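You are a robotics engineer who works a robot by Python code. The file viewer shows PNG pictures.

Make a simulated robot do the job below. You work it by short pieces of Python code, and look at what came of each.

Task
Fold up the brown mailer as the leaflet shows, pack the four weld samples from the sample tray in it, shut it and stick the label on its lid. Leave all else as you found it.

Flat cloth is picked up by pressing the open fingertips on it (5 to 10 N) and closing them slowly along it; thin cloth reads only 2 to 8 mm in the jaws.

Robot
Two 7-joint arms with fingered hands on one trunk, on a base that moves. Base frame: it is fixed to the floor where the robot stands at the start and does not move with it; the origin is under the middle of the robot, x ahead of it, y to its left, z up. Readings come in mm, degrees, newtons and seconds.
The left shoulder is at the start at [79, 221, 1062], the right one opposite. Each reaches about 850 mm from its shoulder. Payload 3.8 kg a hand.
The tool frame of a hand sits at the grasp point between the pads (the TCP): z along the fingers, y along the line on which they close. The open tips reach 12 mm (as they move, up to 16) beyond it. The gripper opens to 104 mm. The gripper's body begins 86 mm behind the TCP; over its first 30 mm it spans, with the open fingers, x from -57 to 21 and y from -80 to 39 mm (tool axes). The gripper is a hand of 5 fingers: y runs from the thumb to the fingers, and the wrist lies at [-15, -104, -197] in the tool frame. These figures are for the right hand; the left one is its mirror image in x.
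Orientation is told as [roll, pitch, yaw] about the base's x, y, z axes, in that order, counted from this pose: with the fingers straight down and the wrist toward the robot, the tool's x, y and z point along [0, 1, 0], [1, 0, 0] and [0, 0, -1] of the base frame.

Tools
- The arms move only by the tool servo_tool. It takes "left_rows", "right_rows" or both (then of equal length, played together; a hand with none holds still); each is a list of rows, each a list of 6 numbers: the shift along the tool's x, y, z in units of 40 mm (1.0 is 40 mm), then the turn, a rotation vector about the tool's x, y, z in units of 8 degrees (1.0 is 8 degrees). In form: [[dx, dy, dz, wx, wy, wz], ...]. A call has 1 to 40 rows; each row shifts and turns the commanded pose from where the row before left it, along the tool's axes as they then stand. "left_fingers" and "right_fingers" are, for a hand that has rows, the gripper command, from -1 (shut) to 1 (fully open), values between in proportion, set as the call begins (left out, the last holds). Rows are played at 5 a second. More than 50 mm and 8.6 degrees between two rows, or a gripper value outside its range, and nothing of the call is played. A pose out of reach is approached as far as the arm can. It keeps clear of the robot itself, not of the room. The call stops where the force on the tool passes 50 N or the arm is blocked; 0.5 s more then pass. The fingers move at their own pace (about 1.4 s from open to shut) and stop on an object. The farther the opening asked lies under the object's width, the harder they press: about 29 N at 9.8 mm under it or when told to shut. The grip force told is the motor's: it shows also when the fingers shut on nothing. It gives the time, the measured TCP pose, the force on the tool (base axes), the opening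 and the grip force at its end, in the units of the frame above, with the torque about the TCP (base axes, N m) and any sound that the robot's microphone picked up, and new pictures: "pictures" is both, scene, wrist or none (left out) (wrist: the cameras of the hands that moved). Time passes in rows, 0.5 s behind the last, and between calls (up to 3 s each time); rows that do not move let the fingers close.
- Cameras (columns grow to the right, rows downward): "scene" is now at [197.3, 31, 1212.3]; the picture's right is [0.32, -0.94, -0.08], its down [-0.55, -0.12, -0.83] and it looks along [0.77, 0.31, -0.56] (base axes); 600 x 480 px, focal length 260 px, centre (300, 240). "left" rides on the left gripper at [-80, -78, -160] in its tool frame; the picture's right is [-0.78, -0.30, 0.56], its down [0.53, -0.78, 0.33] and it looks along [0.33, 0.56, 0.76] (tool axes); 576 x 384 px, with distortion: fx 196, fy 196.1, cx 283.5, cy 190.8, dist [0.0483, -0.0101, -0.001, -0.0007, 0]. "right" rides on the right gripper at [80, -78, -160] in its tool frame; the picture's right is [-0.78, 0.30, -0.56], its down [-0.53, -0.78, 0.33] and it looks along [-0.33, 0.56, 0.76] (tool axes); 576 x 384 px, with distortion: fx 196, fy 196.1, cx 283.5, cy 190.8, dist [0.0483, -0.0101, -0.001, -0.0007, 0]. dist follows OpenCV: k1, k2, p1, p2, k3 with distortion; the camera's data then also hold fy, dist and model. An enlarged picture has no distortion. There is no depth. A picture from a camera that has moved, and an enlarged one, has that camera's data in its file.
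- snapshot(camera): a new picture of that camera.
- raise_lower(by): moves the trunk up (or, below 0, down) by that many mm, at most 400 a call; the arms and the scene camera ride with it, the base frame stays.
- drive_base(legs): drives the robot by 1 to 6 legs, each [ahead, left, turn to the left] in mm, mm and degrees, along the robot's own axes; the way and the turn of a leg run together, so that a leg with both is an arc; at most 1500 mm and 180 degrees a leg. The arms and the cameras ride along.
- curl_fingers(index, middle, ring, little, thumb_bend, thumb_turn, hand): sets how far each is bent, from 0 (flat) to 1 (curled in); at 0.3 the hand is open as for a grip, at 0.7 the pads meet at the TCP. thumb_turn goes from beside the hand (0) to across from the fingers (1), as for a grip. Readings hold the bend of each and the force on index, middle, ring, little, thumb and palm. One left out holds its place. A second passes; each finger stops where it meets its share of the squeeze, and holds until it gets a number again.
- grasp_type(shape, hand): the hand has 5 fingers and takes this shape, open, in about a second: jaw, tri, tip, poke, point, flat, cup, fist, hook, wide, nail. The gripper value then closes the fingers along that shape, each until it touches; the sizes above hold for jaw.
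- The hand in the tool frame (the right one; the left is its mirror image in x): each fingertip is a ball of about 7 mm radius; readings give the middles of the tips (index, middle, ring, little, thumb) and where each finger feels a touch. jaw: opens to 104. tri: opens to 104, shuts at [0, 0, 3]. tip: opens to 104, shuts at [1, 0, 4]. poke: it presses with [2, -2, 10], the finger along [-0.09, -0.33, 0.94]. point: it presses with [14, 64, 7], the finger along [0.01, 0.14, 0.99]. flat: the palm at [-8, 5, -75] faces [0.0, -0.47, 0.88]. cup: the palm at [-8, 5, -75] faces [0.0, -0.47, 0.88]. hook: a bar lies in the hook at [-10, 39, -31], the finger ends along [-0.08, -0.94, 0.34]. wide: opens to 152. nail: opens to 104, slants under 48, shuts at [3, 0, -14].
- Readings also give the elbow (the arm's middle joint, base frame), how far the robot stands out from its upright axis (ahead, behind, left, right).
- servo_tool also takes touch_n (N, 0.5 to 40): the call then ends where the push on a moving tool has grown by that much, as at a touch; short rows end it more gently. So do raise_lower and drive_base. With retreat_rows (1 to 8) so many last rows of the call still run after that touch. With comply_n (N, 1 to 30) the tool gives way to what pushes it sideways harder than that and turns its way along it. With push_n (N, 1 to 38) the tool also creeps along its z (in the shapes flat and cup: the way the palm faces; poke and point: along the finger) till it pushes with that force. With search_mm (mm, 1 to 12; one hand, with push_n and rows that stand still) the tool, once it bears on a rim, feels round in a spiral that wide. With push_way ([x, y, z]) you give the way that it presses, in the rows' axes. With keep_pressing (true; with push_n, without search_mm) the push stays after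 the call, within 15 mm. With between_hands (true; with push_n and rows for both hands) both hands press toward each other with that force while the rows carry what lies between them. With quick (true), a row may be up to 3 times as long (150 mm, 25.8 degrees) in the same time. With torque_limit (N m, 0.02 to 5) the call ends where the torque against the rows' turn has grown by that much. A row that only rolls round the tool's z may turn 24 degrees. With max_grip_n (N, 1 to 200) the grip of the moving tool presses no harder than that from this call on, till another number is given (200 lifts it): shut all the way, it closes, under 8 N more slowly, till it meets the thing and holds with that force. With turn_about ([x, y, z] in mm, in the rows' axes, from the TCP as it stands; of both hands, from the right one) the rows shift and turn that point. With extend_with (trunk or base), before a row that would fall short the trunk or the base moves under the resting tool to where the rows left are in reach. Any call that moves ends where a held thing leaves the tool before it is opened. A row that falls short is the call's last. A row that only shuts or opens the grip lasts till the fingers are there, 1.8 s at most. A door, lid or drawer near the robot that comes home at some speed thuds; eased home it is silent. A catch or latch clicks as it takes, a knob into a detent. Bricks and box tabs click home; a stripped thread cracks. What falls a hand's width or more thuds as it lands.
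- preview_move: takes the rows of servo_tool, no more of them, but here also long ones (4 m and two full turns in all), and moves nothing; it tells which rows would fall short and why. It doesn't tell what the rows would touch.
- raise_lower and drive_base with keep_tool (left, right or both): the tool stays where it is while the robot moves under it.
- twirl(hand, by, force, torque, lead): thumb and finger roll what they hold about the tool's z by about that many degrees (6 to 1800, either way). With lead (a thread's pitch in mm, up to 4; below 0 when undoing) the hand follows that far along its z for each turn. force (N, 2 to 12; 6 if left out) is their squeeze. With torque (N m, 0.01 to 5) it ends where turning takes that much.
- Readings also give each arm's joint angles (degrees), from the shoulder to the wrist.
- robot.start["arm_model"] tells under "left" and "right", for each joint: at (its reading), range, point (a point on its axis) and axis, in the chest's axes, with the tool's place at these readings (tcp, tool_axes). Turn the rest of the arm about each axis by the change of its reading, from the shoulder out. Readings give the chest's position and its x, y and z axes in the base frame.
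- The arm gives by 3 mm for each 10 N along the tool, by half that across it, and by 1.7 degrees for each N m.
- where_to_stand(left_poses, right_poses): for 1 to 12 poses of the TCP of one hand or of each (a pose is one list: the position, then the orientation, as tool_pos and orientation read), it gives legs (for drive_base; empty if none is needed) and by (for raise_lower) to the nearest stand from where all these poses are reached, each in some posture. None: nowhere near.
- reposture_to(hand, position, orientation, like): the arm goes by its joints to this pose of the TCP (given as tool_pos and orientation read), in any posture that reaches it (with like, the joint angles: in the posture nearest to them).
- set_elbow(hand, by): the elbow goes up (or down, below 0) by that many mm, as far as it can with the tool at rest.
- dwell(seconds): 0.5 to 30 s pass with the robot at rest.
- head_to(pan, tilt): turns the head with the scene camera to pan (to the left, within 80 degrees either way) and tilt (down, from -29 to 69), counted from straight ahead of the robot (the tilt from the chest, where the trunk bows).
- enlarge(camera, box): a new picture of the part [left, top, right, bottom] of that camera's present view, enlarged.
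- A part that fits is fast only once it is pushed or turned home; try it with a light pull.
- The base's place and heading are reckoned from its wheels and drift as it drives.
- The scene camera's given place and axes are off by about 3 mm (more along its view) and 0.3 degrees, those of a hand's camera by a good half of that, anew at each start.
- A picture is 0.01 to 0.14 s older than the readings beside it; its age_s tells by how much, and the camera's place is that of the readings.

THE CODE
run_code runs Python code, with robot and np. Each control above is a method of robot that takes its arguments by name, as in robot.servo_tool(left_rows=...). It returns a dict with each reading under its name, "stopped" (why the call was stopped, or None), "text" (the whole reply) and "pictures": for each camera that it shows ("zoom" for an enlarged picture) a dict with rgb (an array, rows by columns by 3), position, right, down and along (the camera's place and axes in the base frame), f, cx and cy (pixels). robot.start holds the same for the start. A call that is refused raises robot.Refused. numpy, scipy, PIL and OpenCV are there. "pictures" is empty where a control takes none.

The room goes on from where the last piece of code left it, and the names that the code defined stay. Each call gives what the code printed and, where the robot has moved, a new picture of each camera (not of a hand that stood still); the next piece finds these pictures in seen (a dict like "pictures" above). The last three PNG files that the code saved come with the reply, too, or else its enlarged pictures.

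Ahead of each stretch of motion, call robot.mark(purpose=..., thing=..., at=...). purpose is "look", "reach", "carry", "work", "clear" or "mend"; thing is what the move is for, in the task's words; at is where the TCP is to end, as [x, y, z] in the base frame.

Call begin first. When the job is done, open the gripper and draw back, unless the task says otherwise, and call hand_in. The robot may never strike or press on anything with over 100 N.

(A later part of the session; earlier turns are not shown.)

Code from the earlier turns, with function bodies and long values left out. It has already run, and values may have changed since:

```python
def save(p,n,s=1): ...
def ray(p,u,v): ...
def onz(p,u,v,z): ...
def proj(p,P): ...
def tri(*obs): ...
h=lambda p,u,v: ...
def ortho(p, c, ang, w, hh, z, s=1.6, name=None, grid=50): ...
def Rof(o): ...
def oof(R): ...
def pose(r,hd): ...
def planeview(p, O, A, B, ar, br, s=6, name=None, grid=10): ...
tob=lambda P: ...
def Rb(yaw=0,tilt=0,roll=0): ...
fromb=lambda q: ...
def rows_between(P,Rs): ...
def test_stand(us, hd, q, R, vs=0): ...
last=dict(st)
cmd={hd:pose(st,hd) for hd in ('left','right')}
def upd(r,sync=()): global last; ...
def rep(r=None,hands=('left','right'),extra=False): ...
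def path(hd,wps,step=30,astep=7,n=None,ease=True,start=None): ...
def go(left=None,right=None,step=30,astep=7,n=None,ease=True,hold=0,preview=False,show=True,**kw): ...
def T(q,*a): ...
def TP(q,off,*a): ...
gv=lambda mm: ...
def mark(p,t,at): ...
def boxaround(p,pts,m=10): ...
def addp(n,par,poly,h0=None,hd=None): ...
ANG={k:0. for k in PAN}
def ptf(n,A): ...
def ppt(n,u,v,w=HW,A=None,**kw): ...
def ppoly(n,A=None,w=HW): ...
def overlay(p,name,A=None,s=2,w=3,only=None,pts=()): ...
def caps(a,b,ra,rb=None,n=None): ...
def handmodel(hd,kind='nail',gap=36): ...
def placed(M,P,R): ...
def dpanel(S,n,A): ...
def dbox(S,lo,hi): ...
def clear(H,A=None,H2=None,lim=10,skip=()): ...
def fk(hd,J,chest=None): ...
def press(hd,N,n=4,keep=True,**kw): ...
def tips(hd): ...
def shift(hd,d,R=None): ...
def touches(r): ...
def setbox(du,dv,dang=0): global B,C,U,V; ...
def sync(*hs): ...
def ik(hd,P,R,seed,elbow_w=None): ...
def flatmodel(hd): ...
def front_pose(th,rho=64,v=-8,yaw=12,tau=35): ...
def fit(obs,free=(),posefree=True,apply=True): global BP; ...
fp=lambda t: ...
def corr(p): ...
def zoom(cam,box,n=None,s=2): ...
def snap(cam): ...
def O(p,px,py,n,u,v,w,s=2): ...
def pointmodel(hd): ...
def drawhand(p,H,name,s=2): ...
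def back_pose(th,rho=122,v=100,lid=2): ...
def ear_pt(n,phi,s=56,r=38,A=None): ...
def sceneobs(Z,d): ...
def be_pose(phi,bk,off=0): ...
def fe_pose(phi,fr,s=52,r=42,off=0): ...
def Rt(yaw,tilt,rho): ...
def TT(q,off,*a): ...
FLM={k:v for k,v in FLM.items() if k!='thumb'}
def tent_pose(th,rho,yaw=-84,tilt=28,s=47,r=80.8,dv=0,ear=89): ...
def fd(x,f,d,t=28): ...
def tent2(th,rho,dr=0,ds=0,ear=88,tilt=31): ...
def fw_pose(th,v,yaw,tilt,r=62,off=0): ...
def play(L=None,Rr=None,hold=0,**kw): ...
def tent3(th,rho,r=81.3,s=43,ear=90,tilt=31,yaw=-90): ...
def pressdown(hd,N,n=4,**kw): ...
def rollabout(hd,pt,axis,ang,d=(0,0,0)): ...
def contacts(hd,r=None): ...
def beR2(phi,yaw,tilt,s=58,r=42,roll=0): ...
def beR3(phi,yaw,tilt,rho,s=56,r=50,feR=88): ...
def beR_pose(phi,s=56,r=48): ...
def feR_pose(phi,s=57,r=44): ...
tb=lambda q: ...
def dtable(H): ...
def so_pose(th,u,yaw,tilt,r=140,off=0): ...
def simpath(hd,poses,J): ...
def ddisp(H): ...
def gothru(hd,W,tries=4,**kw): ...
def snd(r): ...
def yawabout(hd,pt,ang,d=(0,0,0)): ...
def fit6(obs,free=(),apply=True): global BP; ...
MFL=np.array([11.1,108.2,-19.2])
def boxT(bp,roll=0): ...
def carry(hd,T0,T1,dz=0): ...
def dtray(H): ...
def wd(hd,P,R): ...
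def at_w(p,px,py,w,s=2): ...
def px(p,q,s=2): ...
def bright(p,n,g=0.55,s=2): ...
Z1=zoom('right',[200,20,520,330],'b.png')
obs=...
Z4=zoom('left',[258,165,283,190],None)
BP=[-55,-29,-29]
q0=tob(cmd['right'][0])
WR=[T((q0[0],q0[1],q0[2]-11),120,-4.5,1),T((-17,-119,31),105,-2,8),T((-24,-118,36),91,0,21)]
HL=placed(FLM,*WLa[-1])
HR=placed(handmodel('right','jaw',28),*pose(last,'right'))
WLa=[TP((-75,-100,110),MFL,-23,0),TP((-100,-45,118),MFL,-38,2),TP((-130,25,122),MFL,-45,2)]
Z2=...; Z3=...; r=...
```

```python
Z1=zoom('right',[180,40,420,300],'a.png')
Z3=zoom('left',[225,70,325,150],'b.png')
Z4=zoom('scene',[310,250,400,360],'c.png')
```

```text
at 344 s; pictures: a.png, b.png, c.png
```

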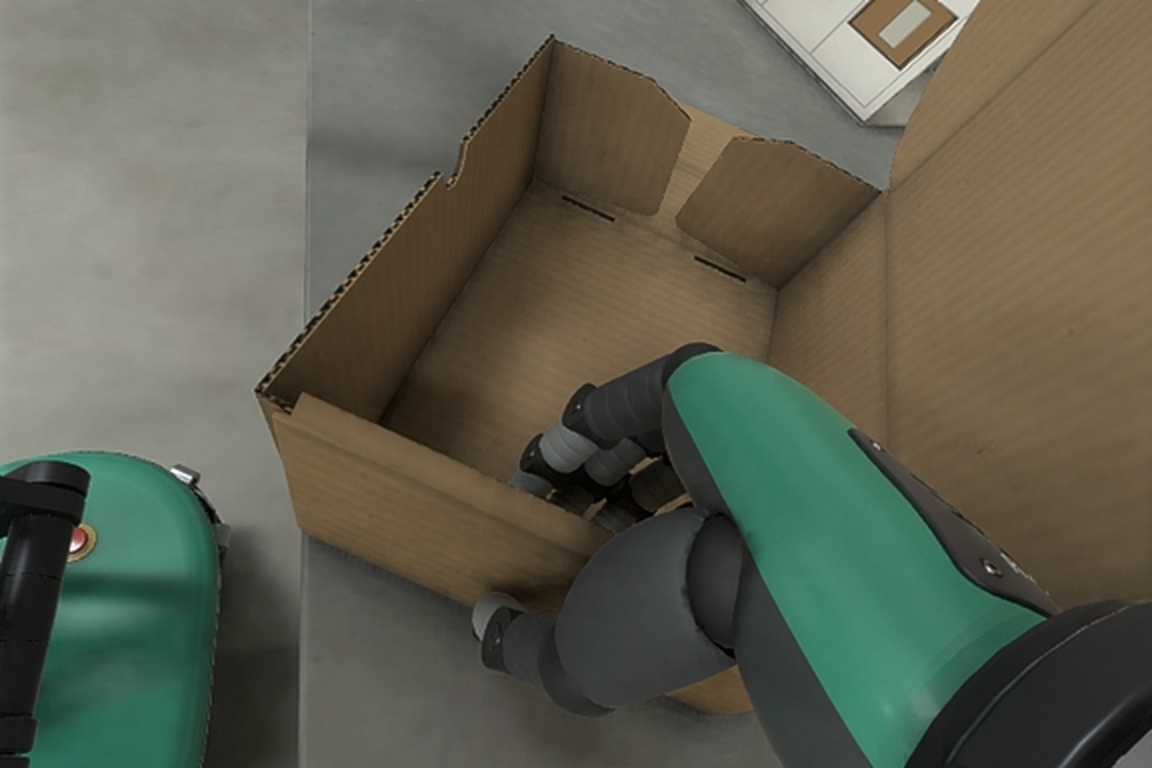

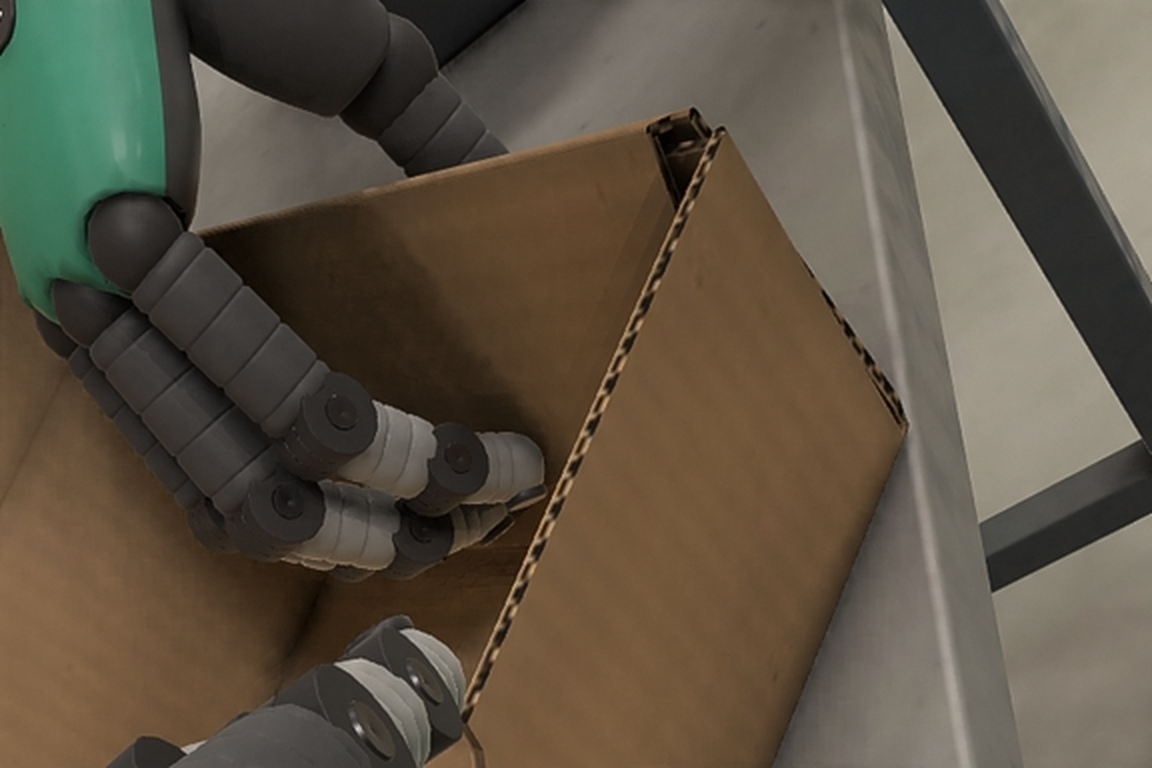

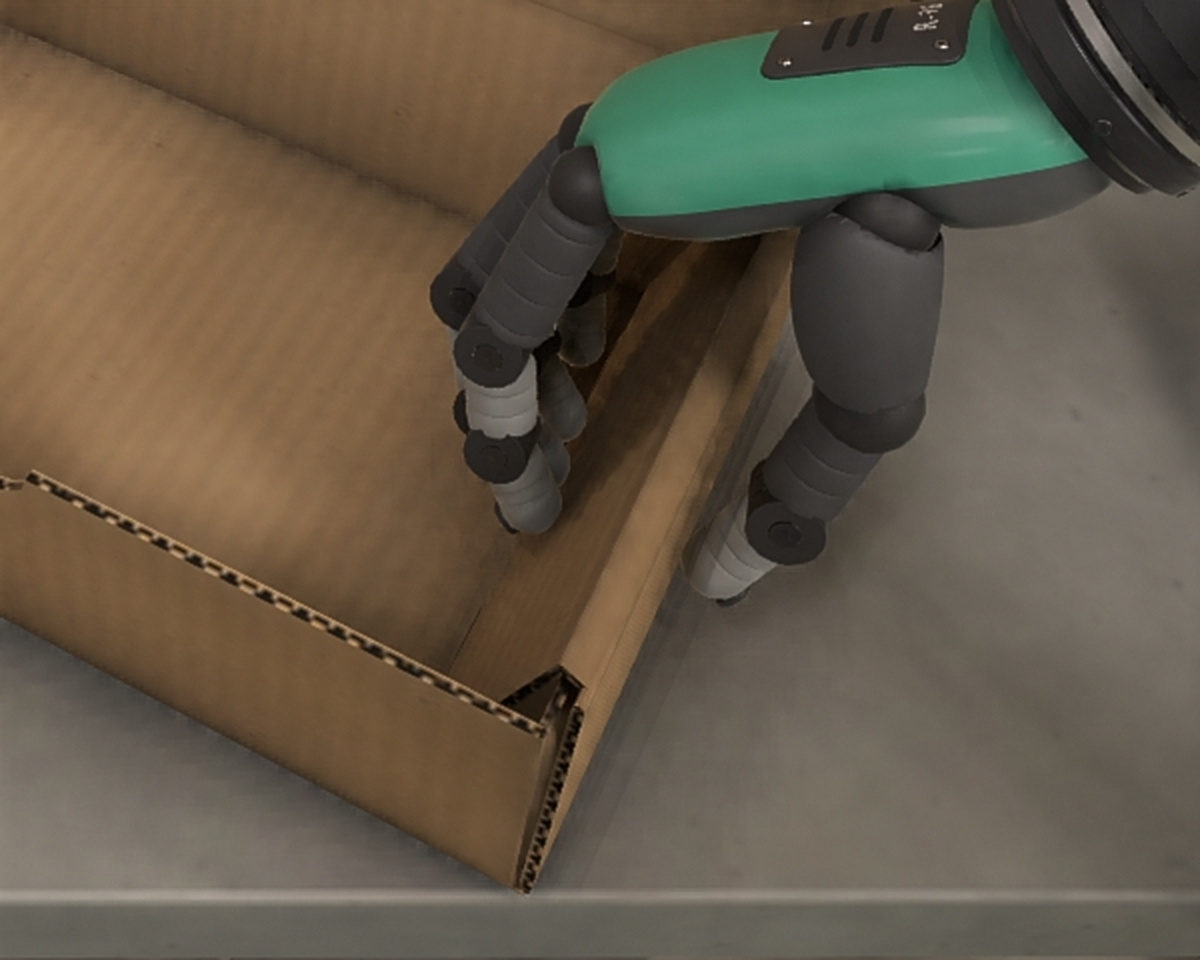

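```python
obs=[(Z2,278,527,2,'siL',76.5,286,3),(Z2,497,615,2,'base',79,120.5,3),(Z2,522,220,2,'lid',316.3,113.2,3),(Z2,1018,350,2,'lid',316.3,-113.2,3),
(Z4,526,892,2,'soR',-81.4,-124.6,0),(Z4,585,712,2,'soR',-81.4,-202.6,0),(Z4,585,686,2,'srR',-78.4,-202.6,0),(Z4,562,663,2,'srR',-78.4,-210,0),(Z4,541,730,2,'front',-158.4,-122.1,1.5),
(Z1,300,528,2,'soR',-81.4,-124.6,0),(Z1,258,391,2,'front',-158.4,-122.1,1.5),(Z1,553,36,2,'front',-158.4,122.1,1.5),(Z1,302,392,2,'srR',-78.4,-210,0),(Z1,291,413,2,'srR',-78.4,-202.6,0),(Z1,778,288,2,'base',79,120.5,3),(Z1,534,179,2,'base',-79,120.5,3),
(Z3,908,427,2,'front',-80.4,-122.1,0),(Z3,722,128,2,'front',-158.4,-122.1,1.5),(Z3,646,125,2,'srR',-78.4,-210,0),(Z3,693,107,2,'srR',-78.4,-202.6,0)]
fit6(obs,free=('front','back','soR','srR','lid'),apply=False)
fit(obs,free=('front','back','soR','srR','lid'))
sync('left','right'); rep(); print(tips('right'),contacts('right'))
print([at_w(Z1,*p,3) for p in ((563,197),(614,220),(695,257),(746,281))])
```

```text
pose [-66.7 -24.5 -30.2] lift,rollU,pitchV [-0.4  0.1 -0.6] {'front': np.float64(83.9), 'back': np.float64(82.4), 'soR': np.float64(89.3), 'srR': np.float64(59.1), 'lid': np.float64(-0.5)} res [1.7 1.2 0.9 1.  1.3 0.4 1.8 1.1 1.1 0.6 0.7 0.9 1.9 1.8 2.4 1.6 3.1 1.9 0.9 4.3]
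pose [-67.1 -24.4 -30.3] {'front': np.float64(83.4), 'back': np.float64(82.7), 'soR': np.float64(88.6), 'srR': np.float64(71.2), 'lid': np.float64(-0.5)} res [1.2 0.8 1.2 1.1 1.1 1.1 1.6 0.9 0.7 0.7 2.  1.6 2.  2.  3.1 1.3 2.6 2.3 1.3 5. ]
STOPPED stopped in row 1 (right hand): the held thing left the tool; the commanded pose is now the measured one
  > right joints allow a turn about the tool's z of: [210.0, -150.0]
  > stopped in row 1 (right hand): the held thing left the tool; the commanded pose is now the measured one
left t 344.2 q [-205.    88.5   97.1] yaw,tilt,roll [-44.    2.4   0. ] F [-0.2 -0.3 -0.2] gap 159.1 ff [0.1, 0.0, 0.1, 0.0, 0.0, 0.1] lag [0. 0. 0.]
right t 344.2 q [  -8.9 -115.7   35.8] yaw,tilt,roll [92.3  0.1 21. ] F [0.9 1.  0.1] gap 27.1 ff [0.8, 0.2, 0.1, 0.0, 0.1, 0.1] lag [0. 0. 0.]
[[ -16.2  -94.1   35.1]
 [  -1.1  -90.7   27.8]
 [  16.2  -89.1   26.1]
 [  34.7  -85.9   31.5]
 [  -7.6 -136.    32.6]] {'index': array([-16.1, -99.9,  32.4])}
[array([-57.7, 117.4,   3. ]), array([-24.7, 118. ,   3. ]), array([ 28.1, 118.4,   3. ]), array([ 61.6, 118. ,   3. ])]
at 344 s; pictures: none, as the robot has not moved
```

```python
ANG.update(srR=60,siR=108,soR=89)
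W=[T((-12,-118.5,30),91,0,19),T((-12,-118.5,20),91,0,19)]
for w in W: print(clear(placed(handmodel('right','jaw',28),*w),lim=8))
mark('work','right side wall ridge of the mailer',W[-1][0])
r=gothru('right',W,step=4,touch_n=5); print(contacts('right',r)); print(tips('right'))
Z3=zoom('left',[225,70,325,150],'b.png')
Z4=zoom('scene',[310,250,400,360],'c.png')
```

```text
[(-1, 'others', 'siR'), (0, 'index', 'siR'), (2, 'thumb', 'soR'), (2, 'thumb', 'srR'), (2, 'wrist', 'leR'), (4, 'palm', 'siR'), (4, 'palm', 'srR'), (7, 'thumb', 'feR'), (8, 'thumb', 'siR')]
[(-5, 'palm', 'siR'), (-5, 'palm', 'srR'), (-3, 'others', 'siR'), (-2, 'index', 'siR'), (0, 'palm', 'beR'), (0, 'thumb', 'soR'), (0, 'thumb', 'srR'), (1, 'others', 'base'), (1, 'palm', 'soR'), (1, 'wrist', 'leR'), (4, 'others', 'table'), (6, 'thumb', 'siR'), (7, 'index', 'base'), (7, 'thumb', 'beR'), (7, 'thumb', 'feR')]
  > right joints allow a turn about the tool's z of: [180.0, -150.0]
right t 345.9 q [ -12.3 -118.2   20.4] yaw,tilt,roll [91.3  0.1 19.2] F [0.1 0.3 2.2] gap 27.3 ff [0.9, 0.1, 0.6, 0.1, 0.3, 0.0] lag [ 0.3 -0.3 -0.4]
{'index': array([ -19. , -102.4,   17.9]), 'ring': array([ 13.5, -92.4,   3.1])}
[[ -19.3  -96.6   19.5]
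 [  -3.9  -94.2   12.9]
 [  13.5  -92.1   11.6]
 [  31.9  -89.2   17.5]
 [ -12.5 -138.2   17.5]]
at 346 s; pictures: scene, right, b.png, c.png
```

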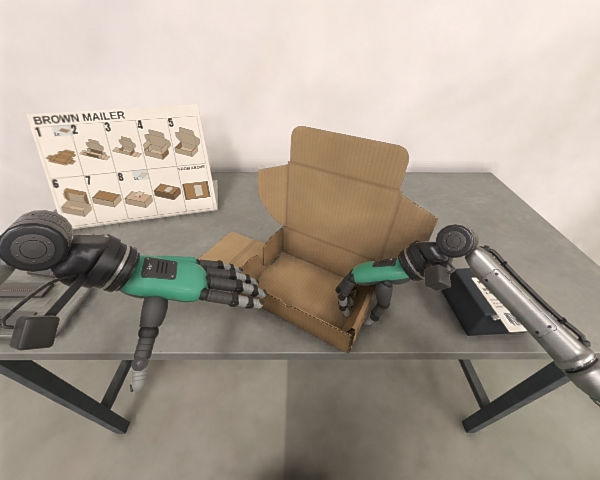

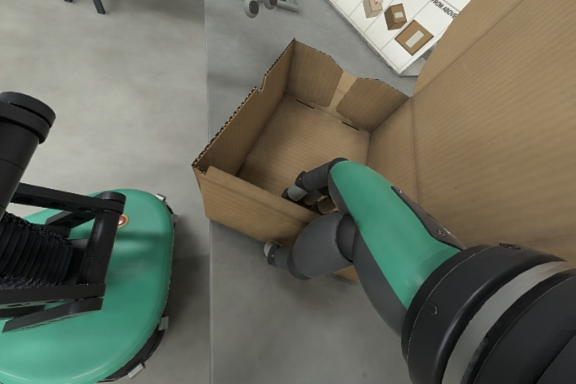

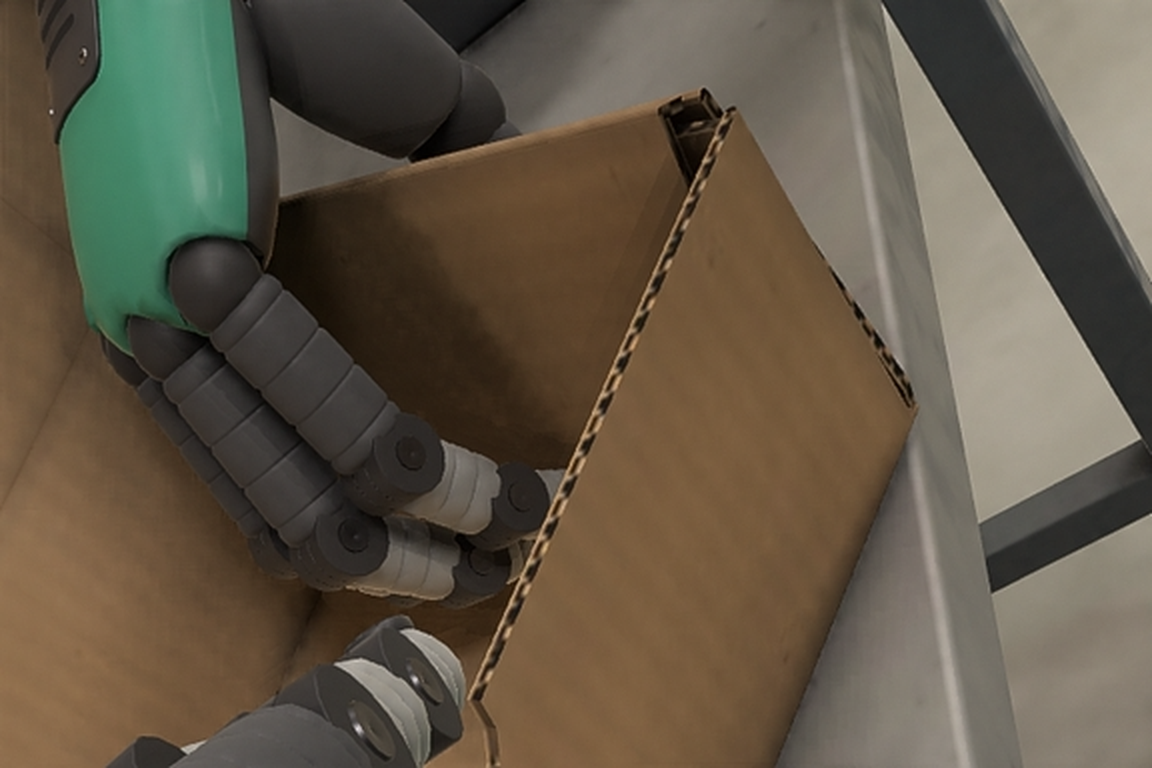

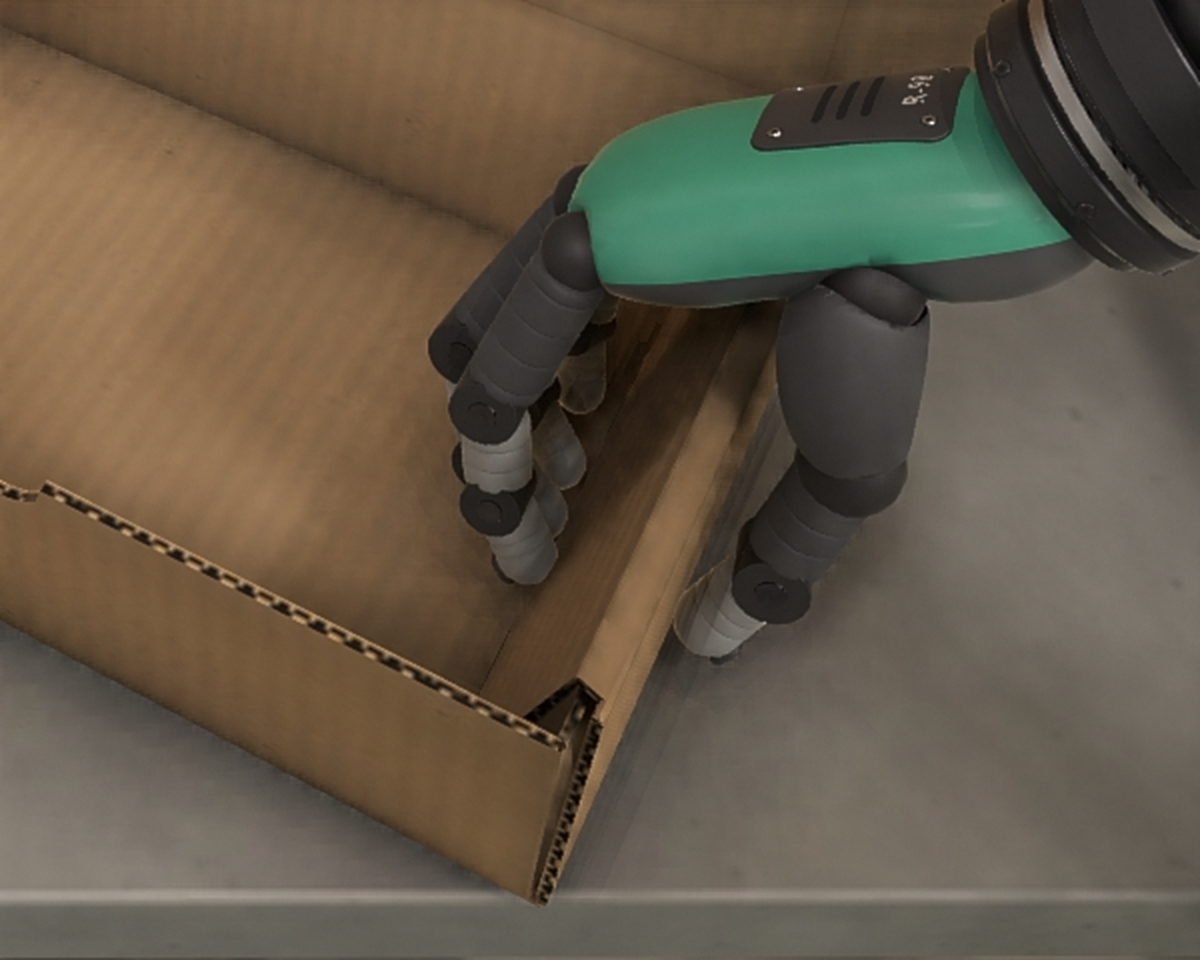

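```python
r=upd(robot.curl_fingers(hand='right',index=0.6,middle=0.6,ring=0.58,thumb_bend=0.82)); rep(r,('right',),extra=True); print(snd(r)); print(contacts('right',r)); print(tips('right'))
Z3=zoom('left',[225,70,325,150],'b.png')
Z4=zoom('scene',[310,250,400,360],'c.png')
```

```text
right t 346.9 q [ -12.6 -118.4   20. ] yaw,tilt,roll [91.3  0.2 18.7] F [0.8 1.7 2.6] gap 6.5 ff [7.9, 4.4, 0.3, 0.0, 13.6, 4.1] lag [ 0.6 -0.1  0. ]
   tips [[5.8, 20.7, 5.4], [-10.8, 19.0, 4.9], [-28.5, 18.4, -1.2], [-43.3, 28.0, -12.0], [3.0, 1.0, -1.0]] bend [0.58, 0.61, 0.62, 0.56, 0.78, 1.0] 
   J [32.2, 40.2, -26.4, 107.0, 78.9, -80.1, -20.5] elbow [-101.8 -495.4  129.6]
[]
{'index': array([ -21.4, -101.3,   17.6]), 'middle': array([  -4.9, -103.6,   11.5]), 'thumb': array([ -13.7, -113.4,   22.7])}
[[ -20.3  -97.9   16.8]
 [  -4.4  -99.2   12. ]
 [  14.4  -99.4   12.1]
 [  31.6  -89.4   17.6]
 [ -15.1 -117.5   21.9]]
at 347 s; pictures: scene, right, b.png, c.png
```

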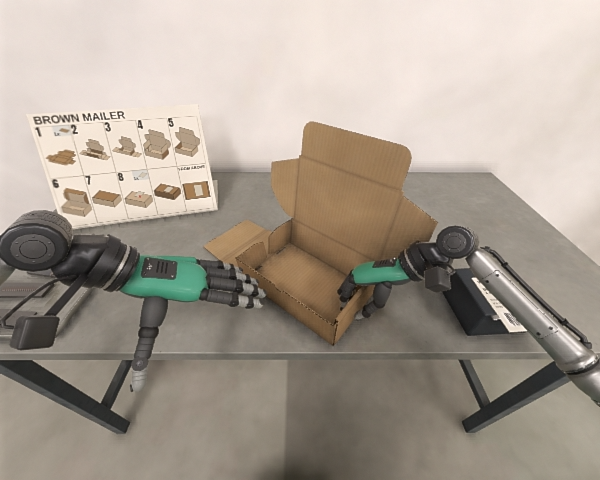

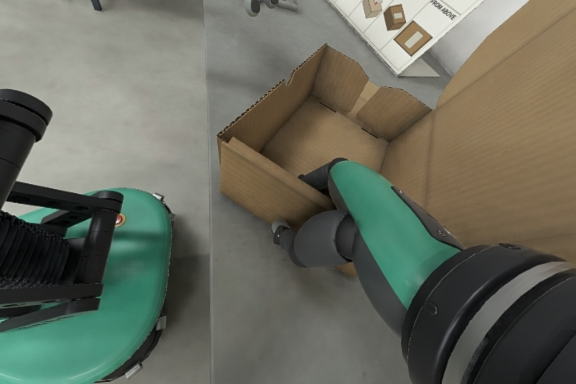

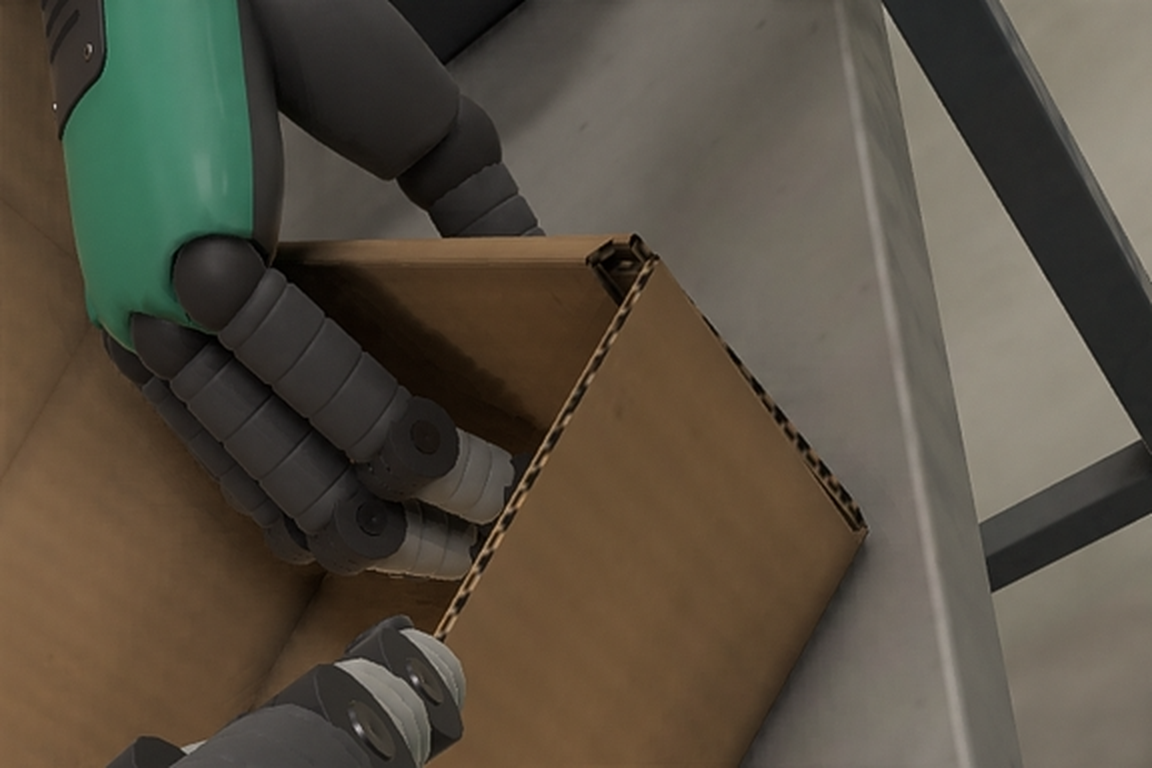

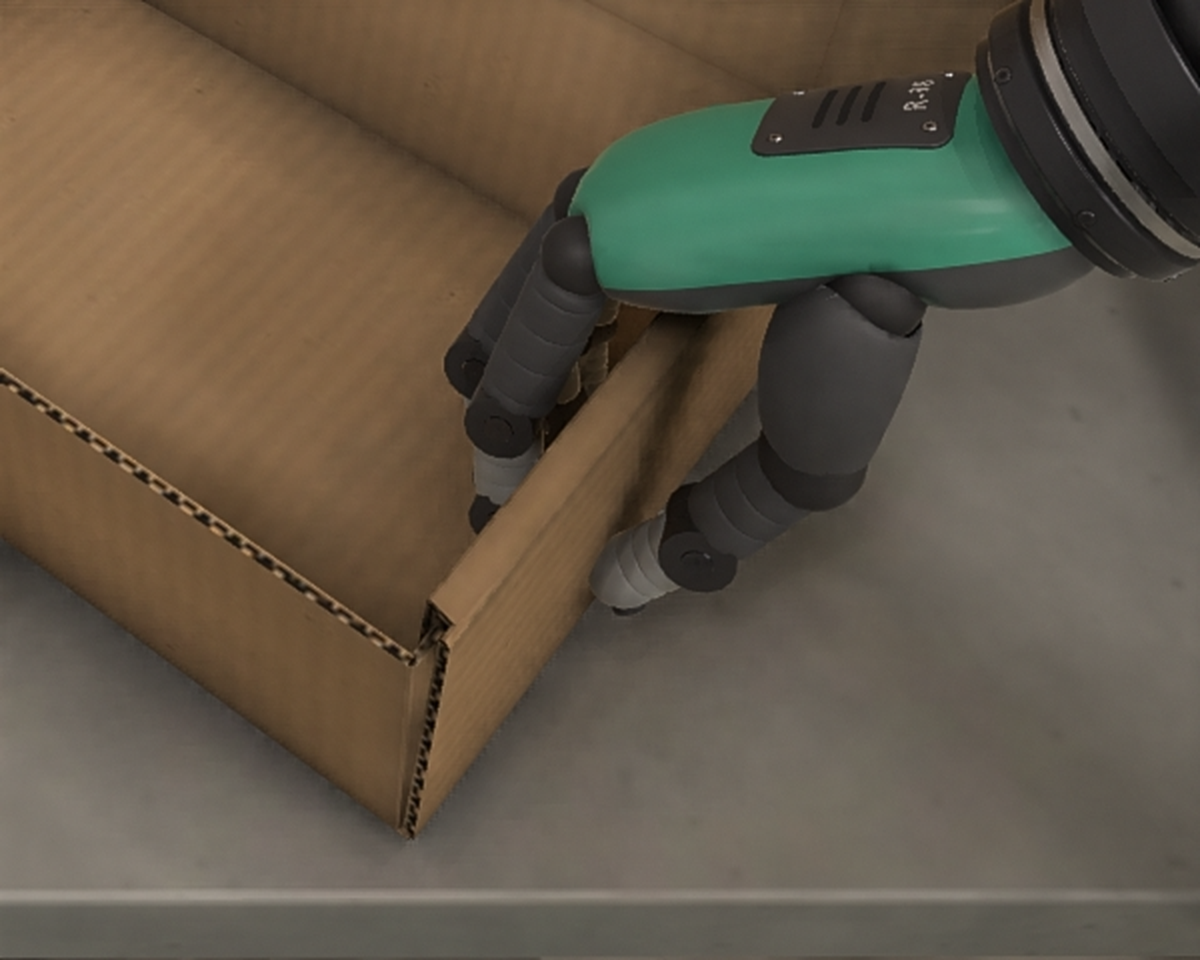

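```python
r=pressdown('right',36,n=12,keep=False); print(snd(r)); rep(r,('right',),extra=True); print(contacts('right',r)); print(tips('right'))
Z3=zoom('left',[260,80,310,120],'b.png')
Z4=zoom('scene',[310,250,400,360],'c.png')
```

```text
> right joints allow a turn about the tool's z of: [180.0, -150.0]
right t 349.5 q [ -11.5 -114.6   18.3] yaw,tilt,roll [91.4  2.3 16.8] F [-0.6 -0.8 36.9] gap 6.0 ff [9.3, 10.9, 18.4, 0.0, 17.2, 4.6] lag [0. 0. 0.]
[]
  > right joints allow a turn about the tool's z of: [180.0, -150.0]
right t 349.5 q [ -11.5 -114.6   18.3] yaw,tilt,roll [91.4  2.3 16.8] F [-0.6 -0.8 36.9] gap 6.0 ff [9.3, 10.9, 18.4, 0.0, 17.2, 4.6] lag [0. 0. 0.]
   tips [[6.9, 21.1, 4.6], [-10.7, 19.4, 2.8], [-26.3, 24.4, -0.7], [-43.3, 28.0, -12.0], [3.4, 1.2, -2.2]] bend [0.59, 0.61, 0.58, 0.56, 0.79, 1.0] 
   J [31.1, 40.0, -26.0, 106.8, 78.5, -77.6, -23.0] elbow [-104.3 -496.6  123.5]
{'index': array([-21.9, -98.1,  16.7]), 'middle': array([ -0.3, -97.5,   4.8]), 'ring': array([ 15.7, -90.6,   3.7]), 'thumb': array([ -14.2, -108.9,   20.9])}
[[ -19.9  -93.7   16.7]
 [  -2.5  -94.8   13.3]
 [  13.3  -89.4   12.4]
 [  32.8  -85.6   18.4]
 [ -14.1 -113.6   21.4]]
at 350 s; pictures: scene, right, b.png, c.png
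```

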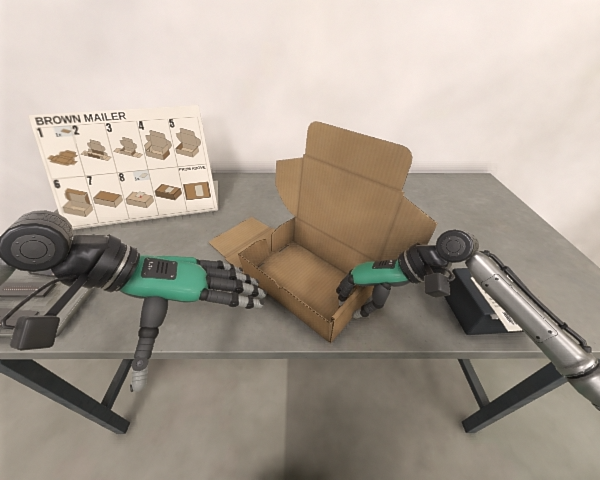

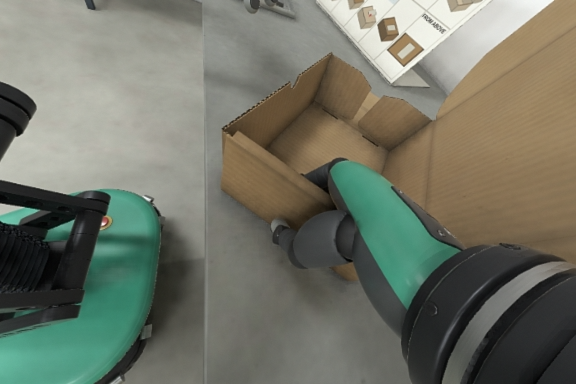

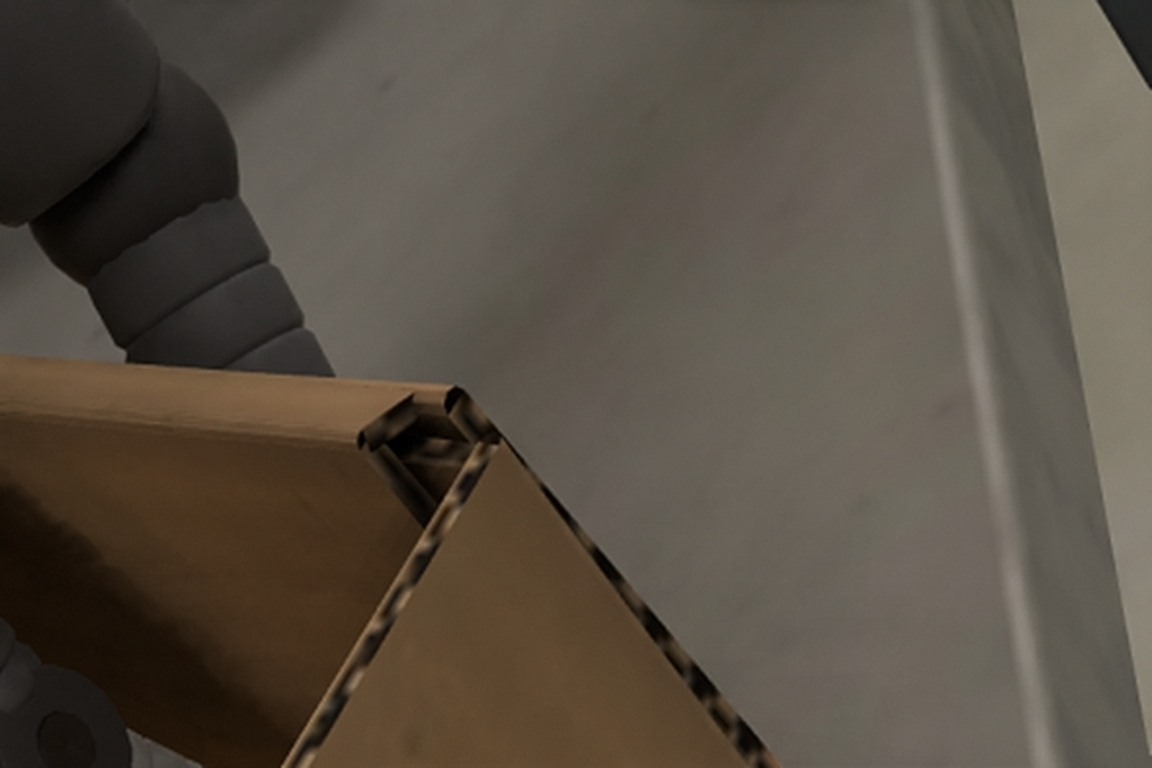

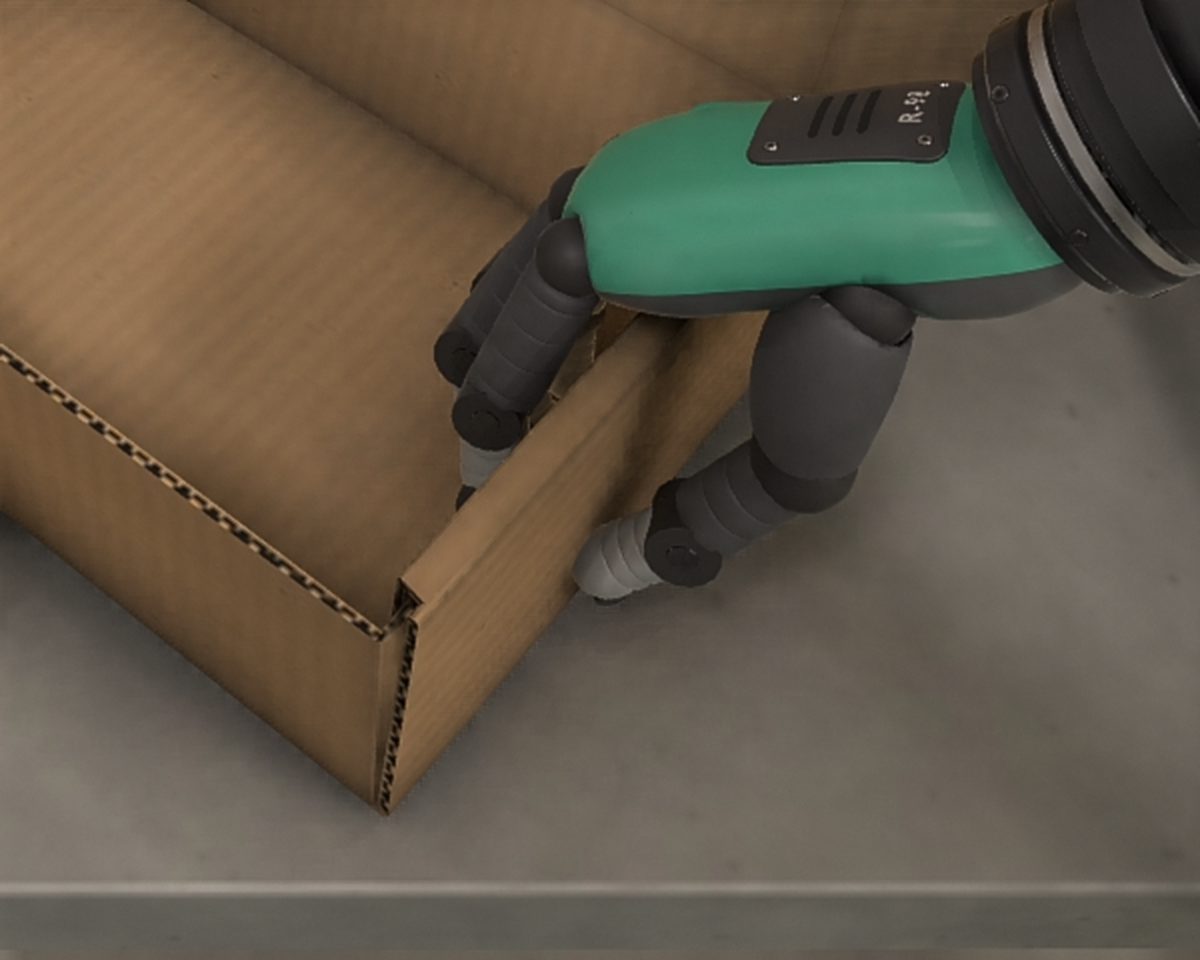

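```python
r=go(right=[shift('right',(0,0,11))],step=5); print(contacts('right',r))
r=upd(robot.curl_fingers(hand='right',middle=0.08,ring=0.08,little=0.3)); rep(r,('right',),extra=True); print(snd(r)); print(contacts('right',r)); print(tips('right'))
Z4=zoom('scene',[310,250,400,360],'c.png')
```

```text
> right joints allow a turn about the tool's z of: [180.0, -150.0]
right t 350.6 q [ -10.7 -115.3   18.9] yaw,tilt,roll [91.2  1.5 17.5] F [ 0.1  3.4 16.2] gap 6.1 ff [9.8, 5.7, 14.5, 0.0, 13.1, 2.4] lag [-0.8  0.7 10.4]
{'index': array([-19.6, -98. ,  16.8]), 'middle': array([  0.4, -98.6,   5.7]), 'ring': array([ 15.6, -91.9,   4.3]), 'thumb': array([ -12.9, -109.7,   22. ])}
right t 351.8 q [ -11.5 -118.4   18.7] yaw,tilt,roll [91.6  0.6 17.7] F [-0.5 -0.9 16.1] gap 6.7 ff [10.2, 9.8, 0.0, 0.0, 11.5, 10.7] lag [ 0.1  3.7 10.6]
   tips [[4.8, 24.9, 3.9], [-10.4, 42.7, 2.9], [-31.6, 65.9, -5.0], [-43.3, 55.8, -18.3], [2.8, 4.4, -4.5]] bend [0.56, 0.44, 0.26, 0.32, 0.81, 1.0] 
   J [32.0, 40.1, -26.6, 106.8, 78.5, -79.4, -21.7] elbow [-102.3 -495.2  125.4]
[]
{'index': array([-18.5, -98.5,  17.2]), 'middle': array([ -1.6, -77.4,   4.2]), 'thumb': array([ -13. , -108.7,   23.2])}
[[ -18.   -93.6   16.7]
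 [  -3.7  -75.4   13.2]
 [  18.3  -51.6   14.5]
 [  33.7  -61.4   23.6]
 [ -13.  -114.1   23.9]]
at 352 s; pictures: scene, c.png
```

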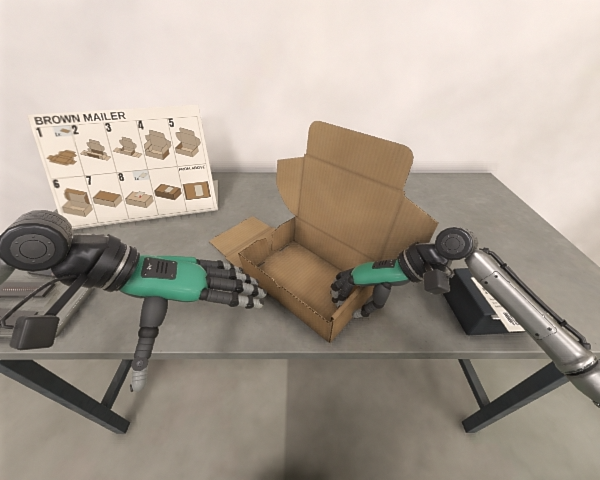

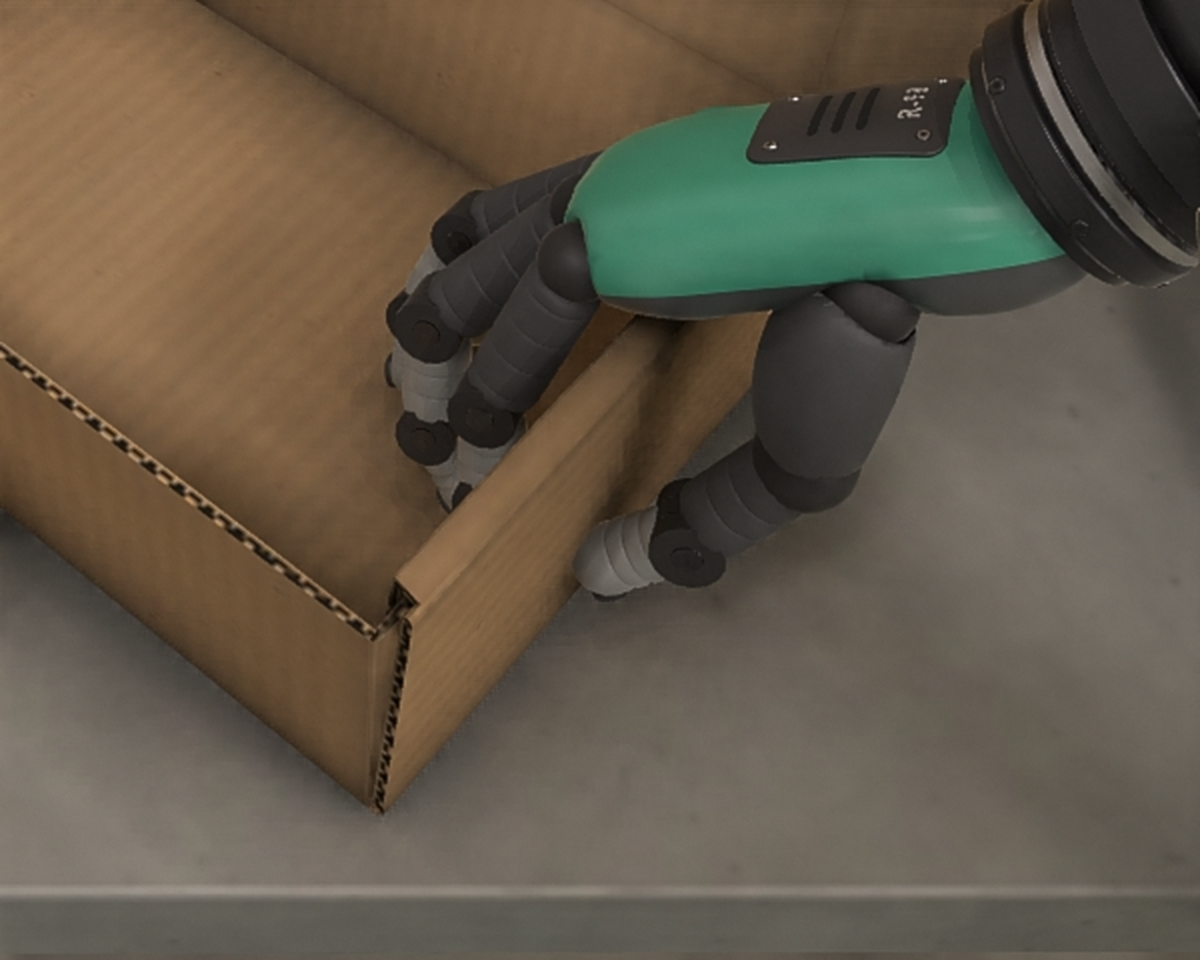

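```python
r=go(right=[shift('right',(0,0,5))],step=3,hold=3); rep(r,('right',),extra=True); print(contacts('right',r)); print(tips('right'))
if last['right_bend'][1]<0.25:
    r=pressdown('right',36,n=12,keep=False); print(snd(r)); rep(r,('right',),extra=True); print(contacts('right',r)); print(tips('right'))
Z3=zoom('left',[260,80,310,120],'b.png')
Z4=zoom('scene',[310,250,400,360],'c.png')
```

```text
> right joints allow a turn about the tool's z of: [180.0, -150.0]
right t 352.9 q [ -11.2 -118.1   18.6] yaw,tilt,roll [91.5  0.3 18. ] F [-1.   1.8  6.8] gap 7.0 ff [10.3, 7.2, 0.1, 0.0, 9.7, 8.0] lag [-0.2  3.4 15.7]
  > right joints allow a turn about the tool's z of: [180.0, -150.0]
right t 352.9 q [ -11.2 -118.1   18.6] yaw,tilt,roll [91.5  0.3 18. ] F [-1.   1.8  6.8] gap 7.0 ff [10.3, 7.2, 0.1, 0.0, 9.7, 8.0] lag [-0.2  3.4 15.7]
   tips [[4.8, 24.9, 3.9], [-12.1, 47.2, 2.6], [-31.5, 70.6, -7.0], [-43.6, 55.2, -18.1], [2.8, 4.4, -4.5]] bend [0.56, 0.39, 0.23, 0.32, 0.8, 1.0] 
   J [32.1, 40.1, -26.6, 106.9, 78.6, -79.8, -21.1] elbow [-101.9 -495.3  128. ]
{'index': array([-17.2, -97. ,  15.7]), 'middle': array([ -0.5, -69.7,   3.7]), 'thumb': array([ -11.8, -107.5,   23. ])}
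[[ -17.6  -93.3   16.5]
 [  -1.7  -70.6   12.6]
 [  19.1  -46.6   15.9]
 [  34.4  -61.7   22.6]
 [ -12.6 -113.7   23.8]]
at 353 s; pictures: scene, b.png, c.png
```

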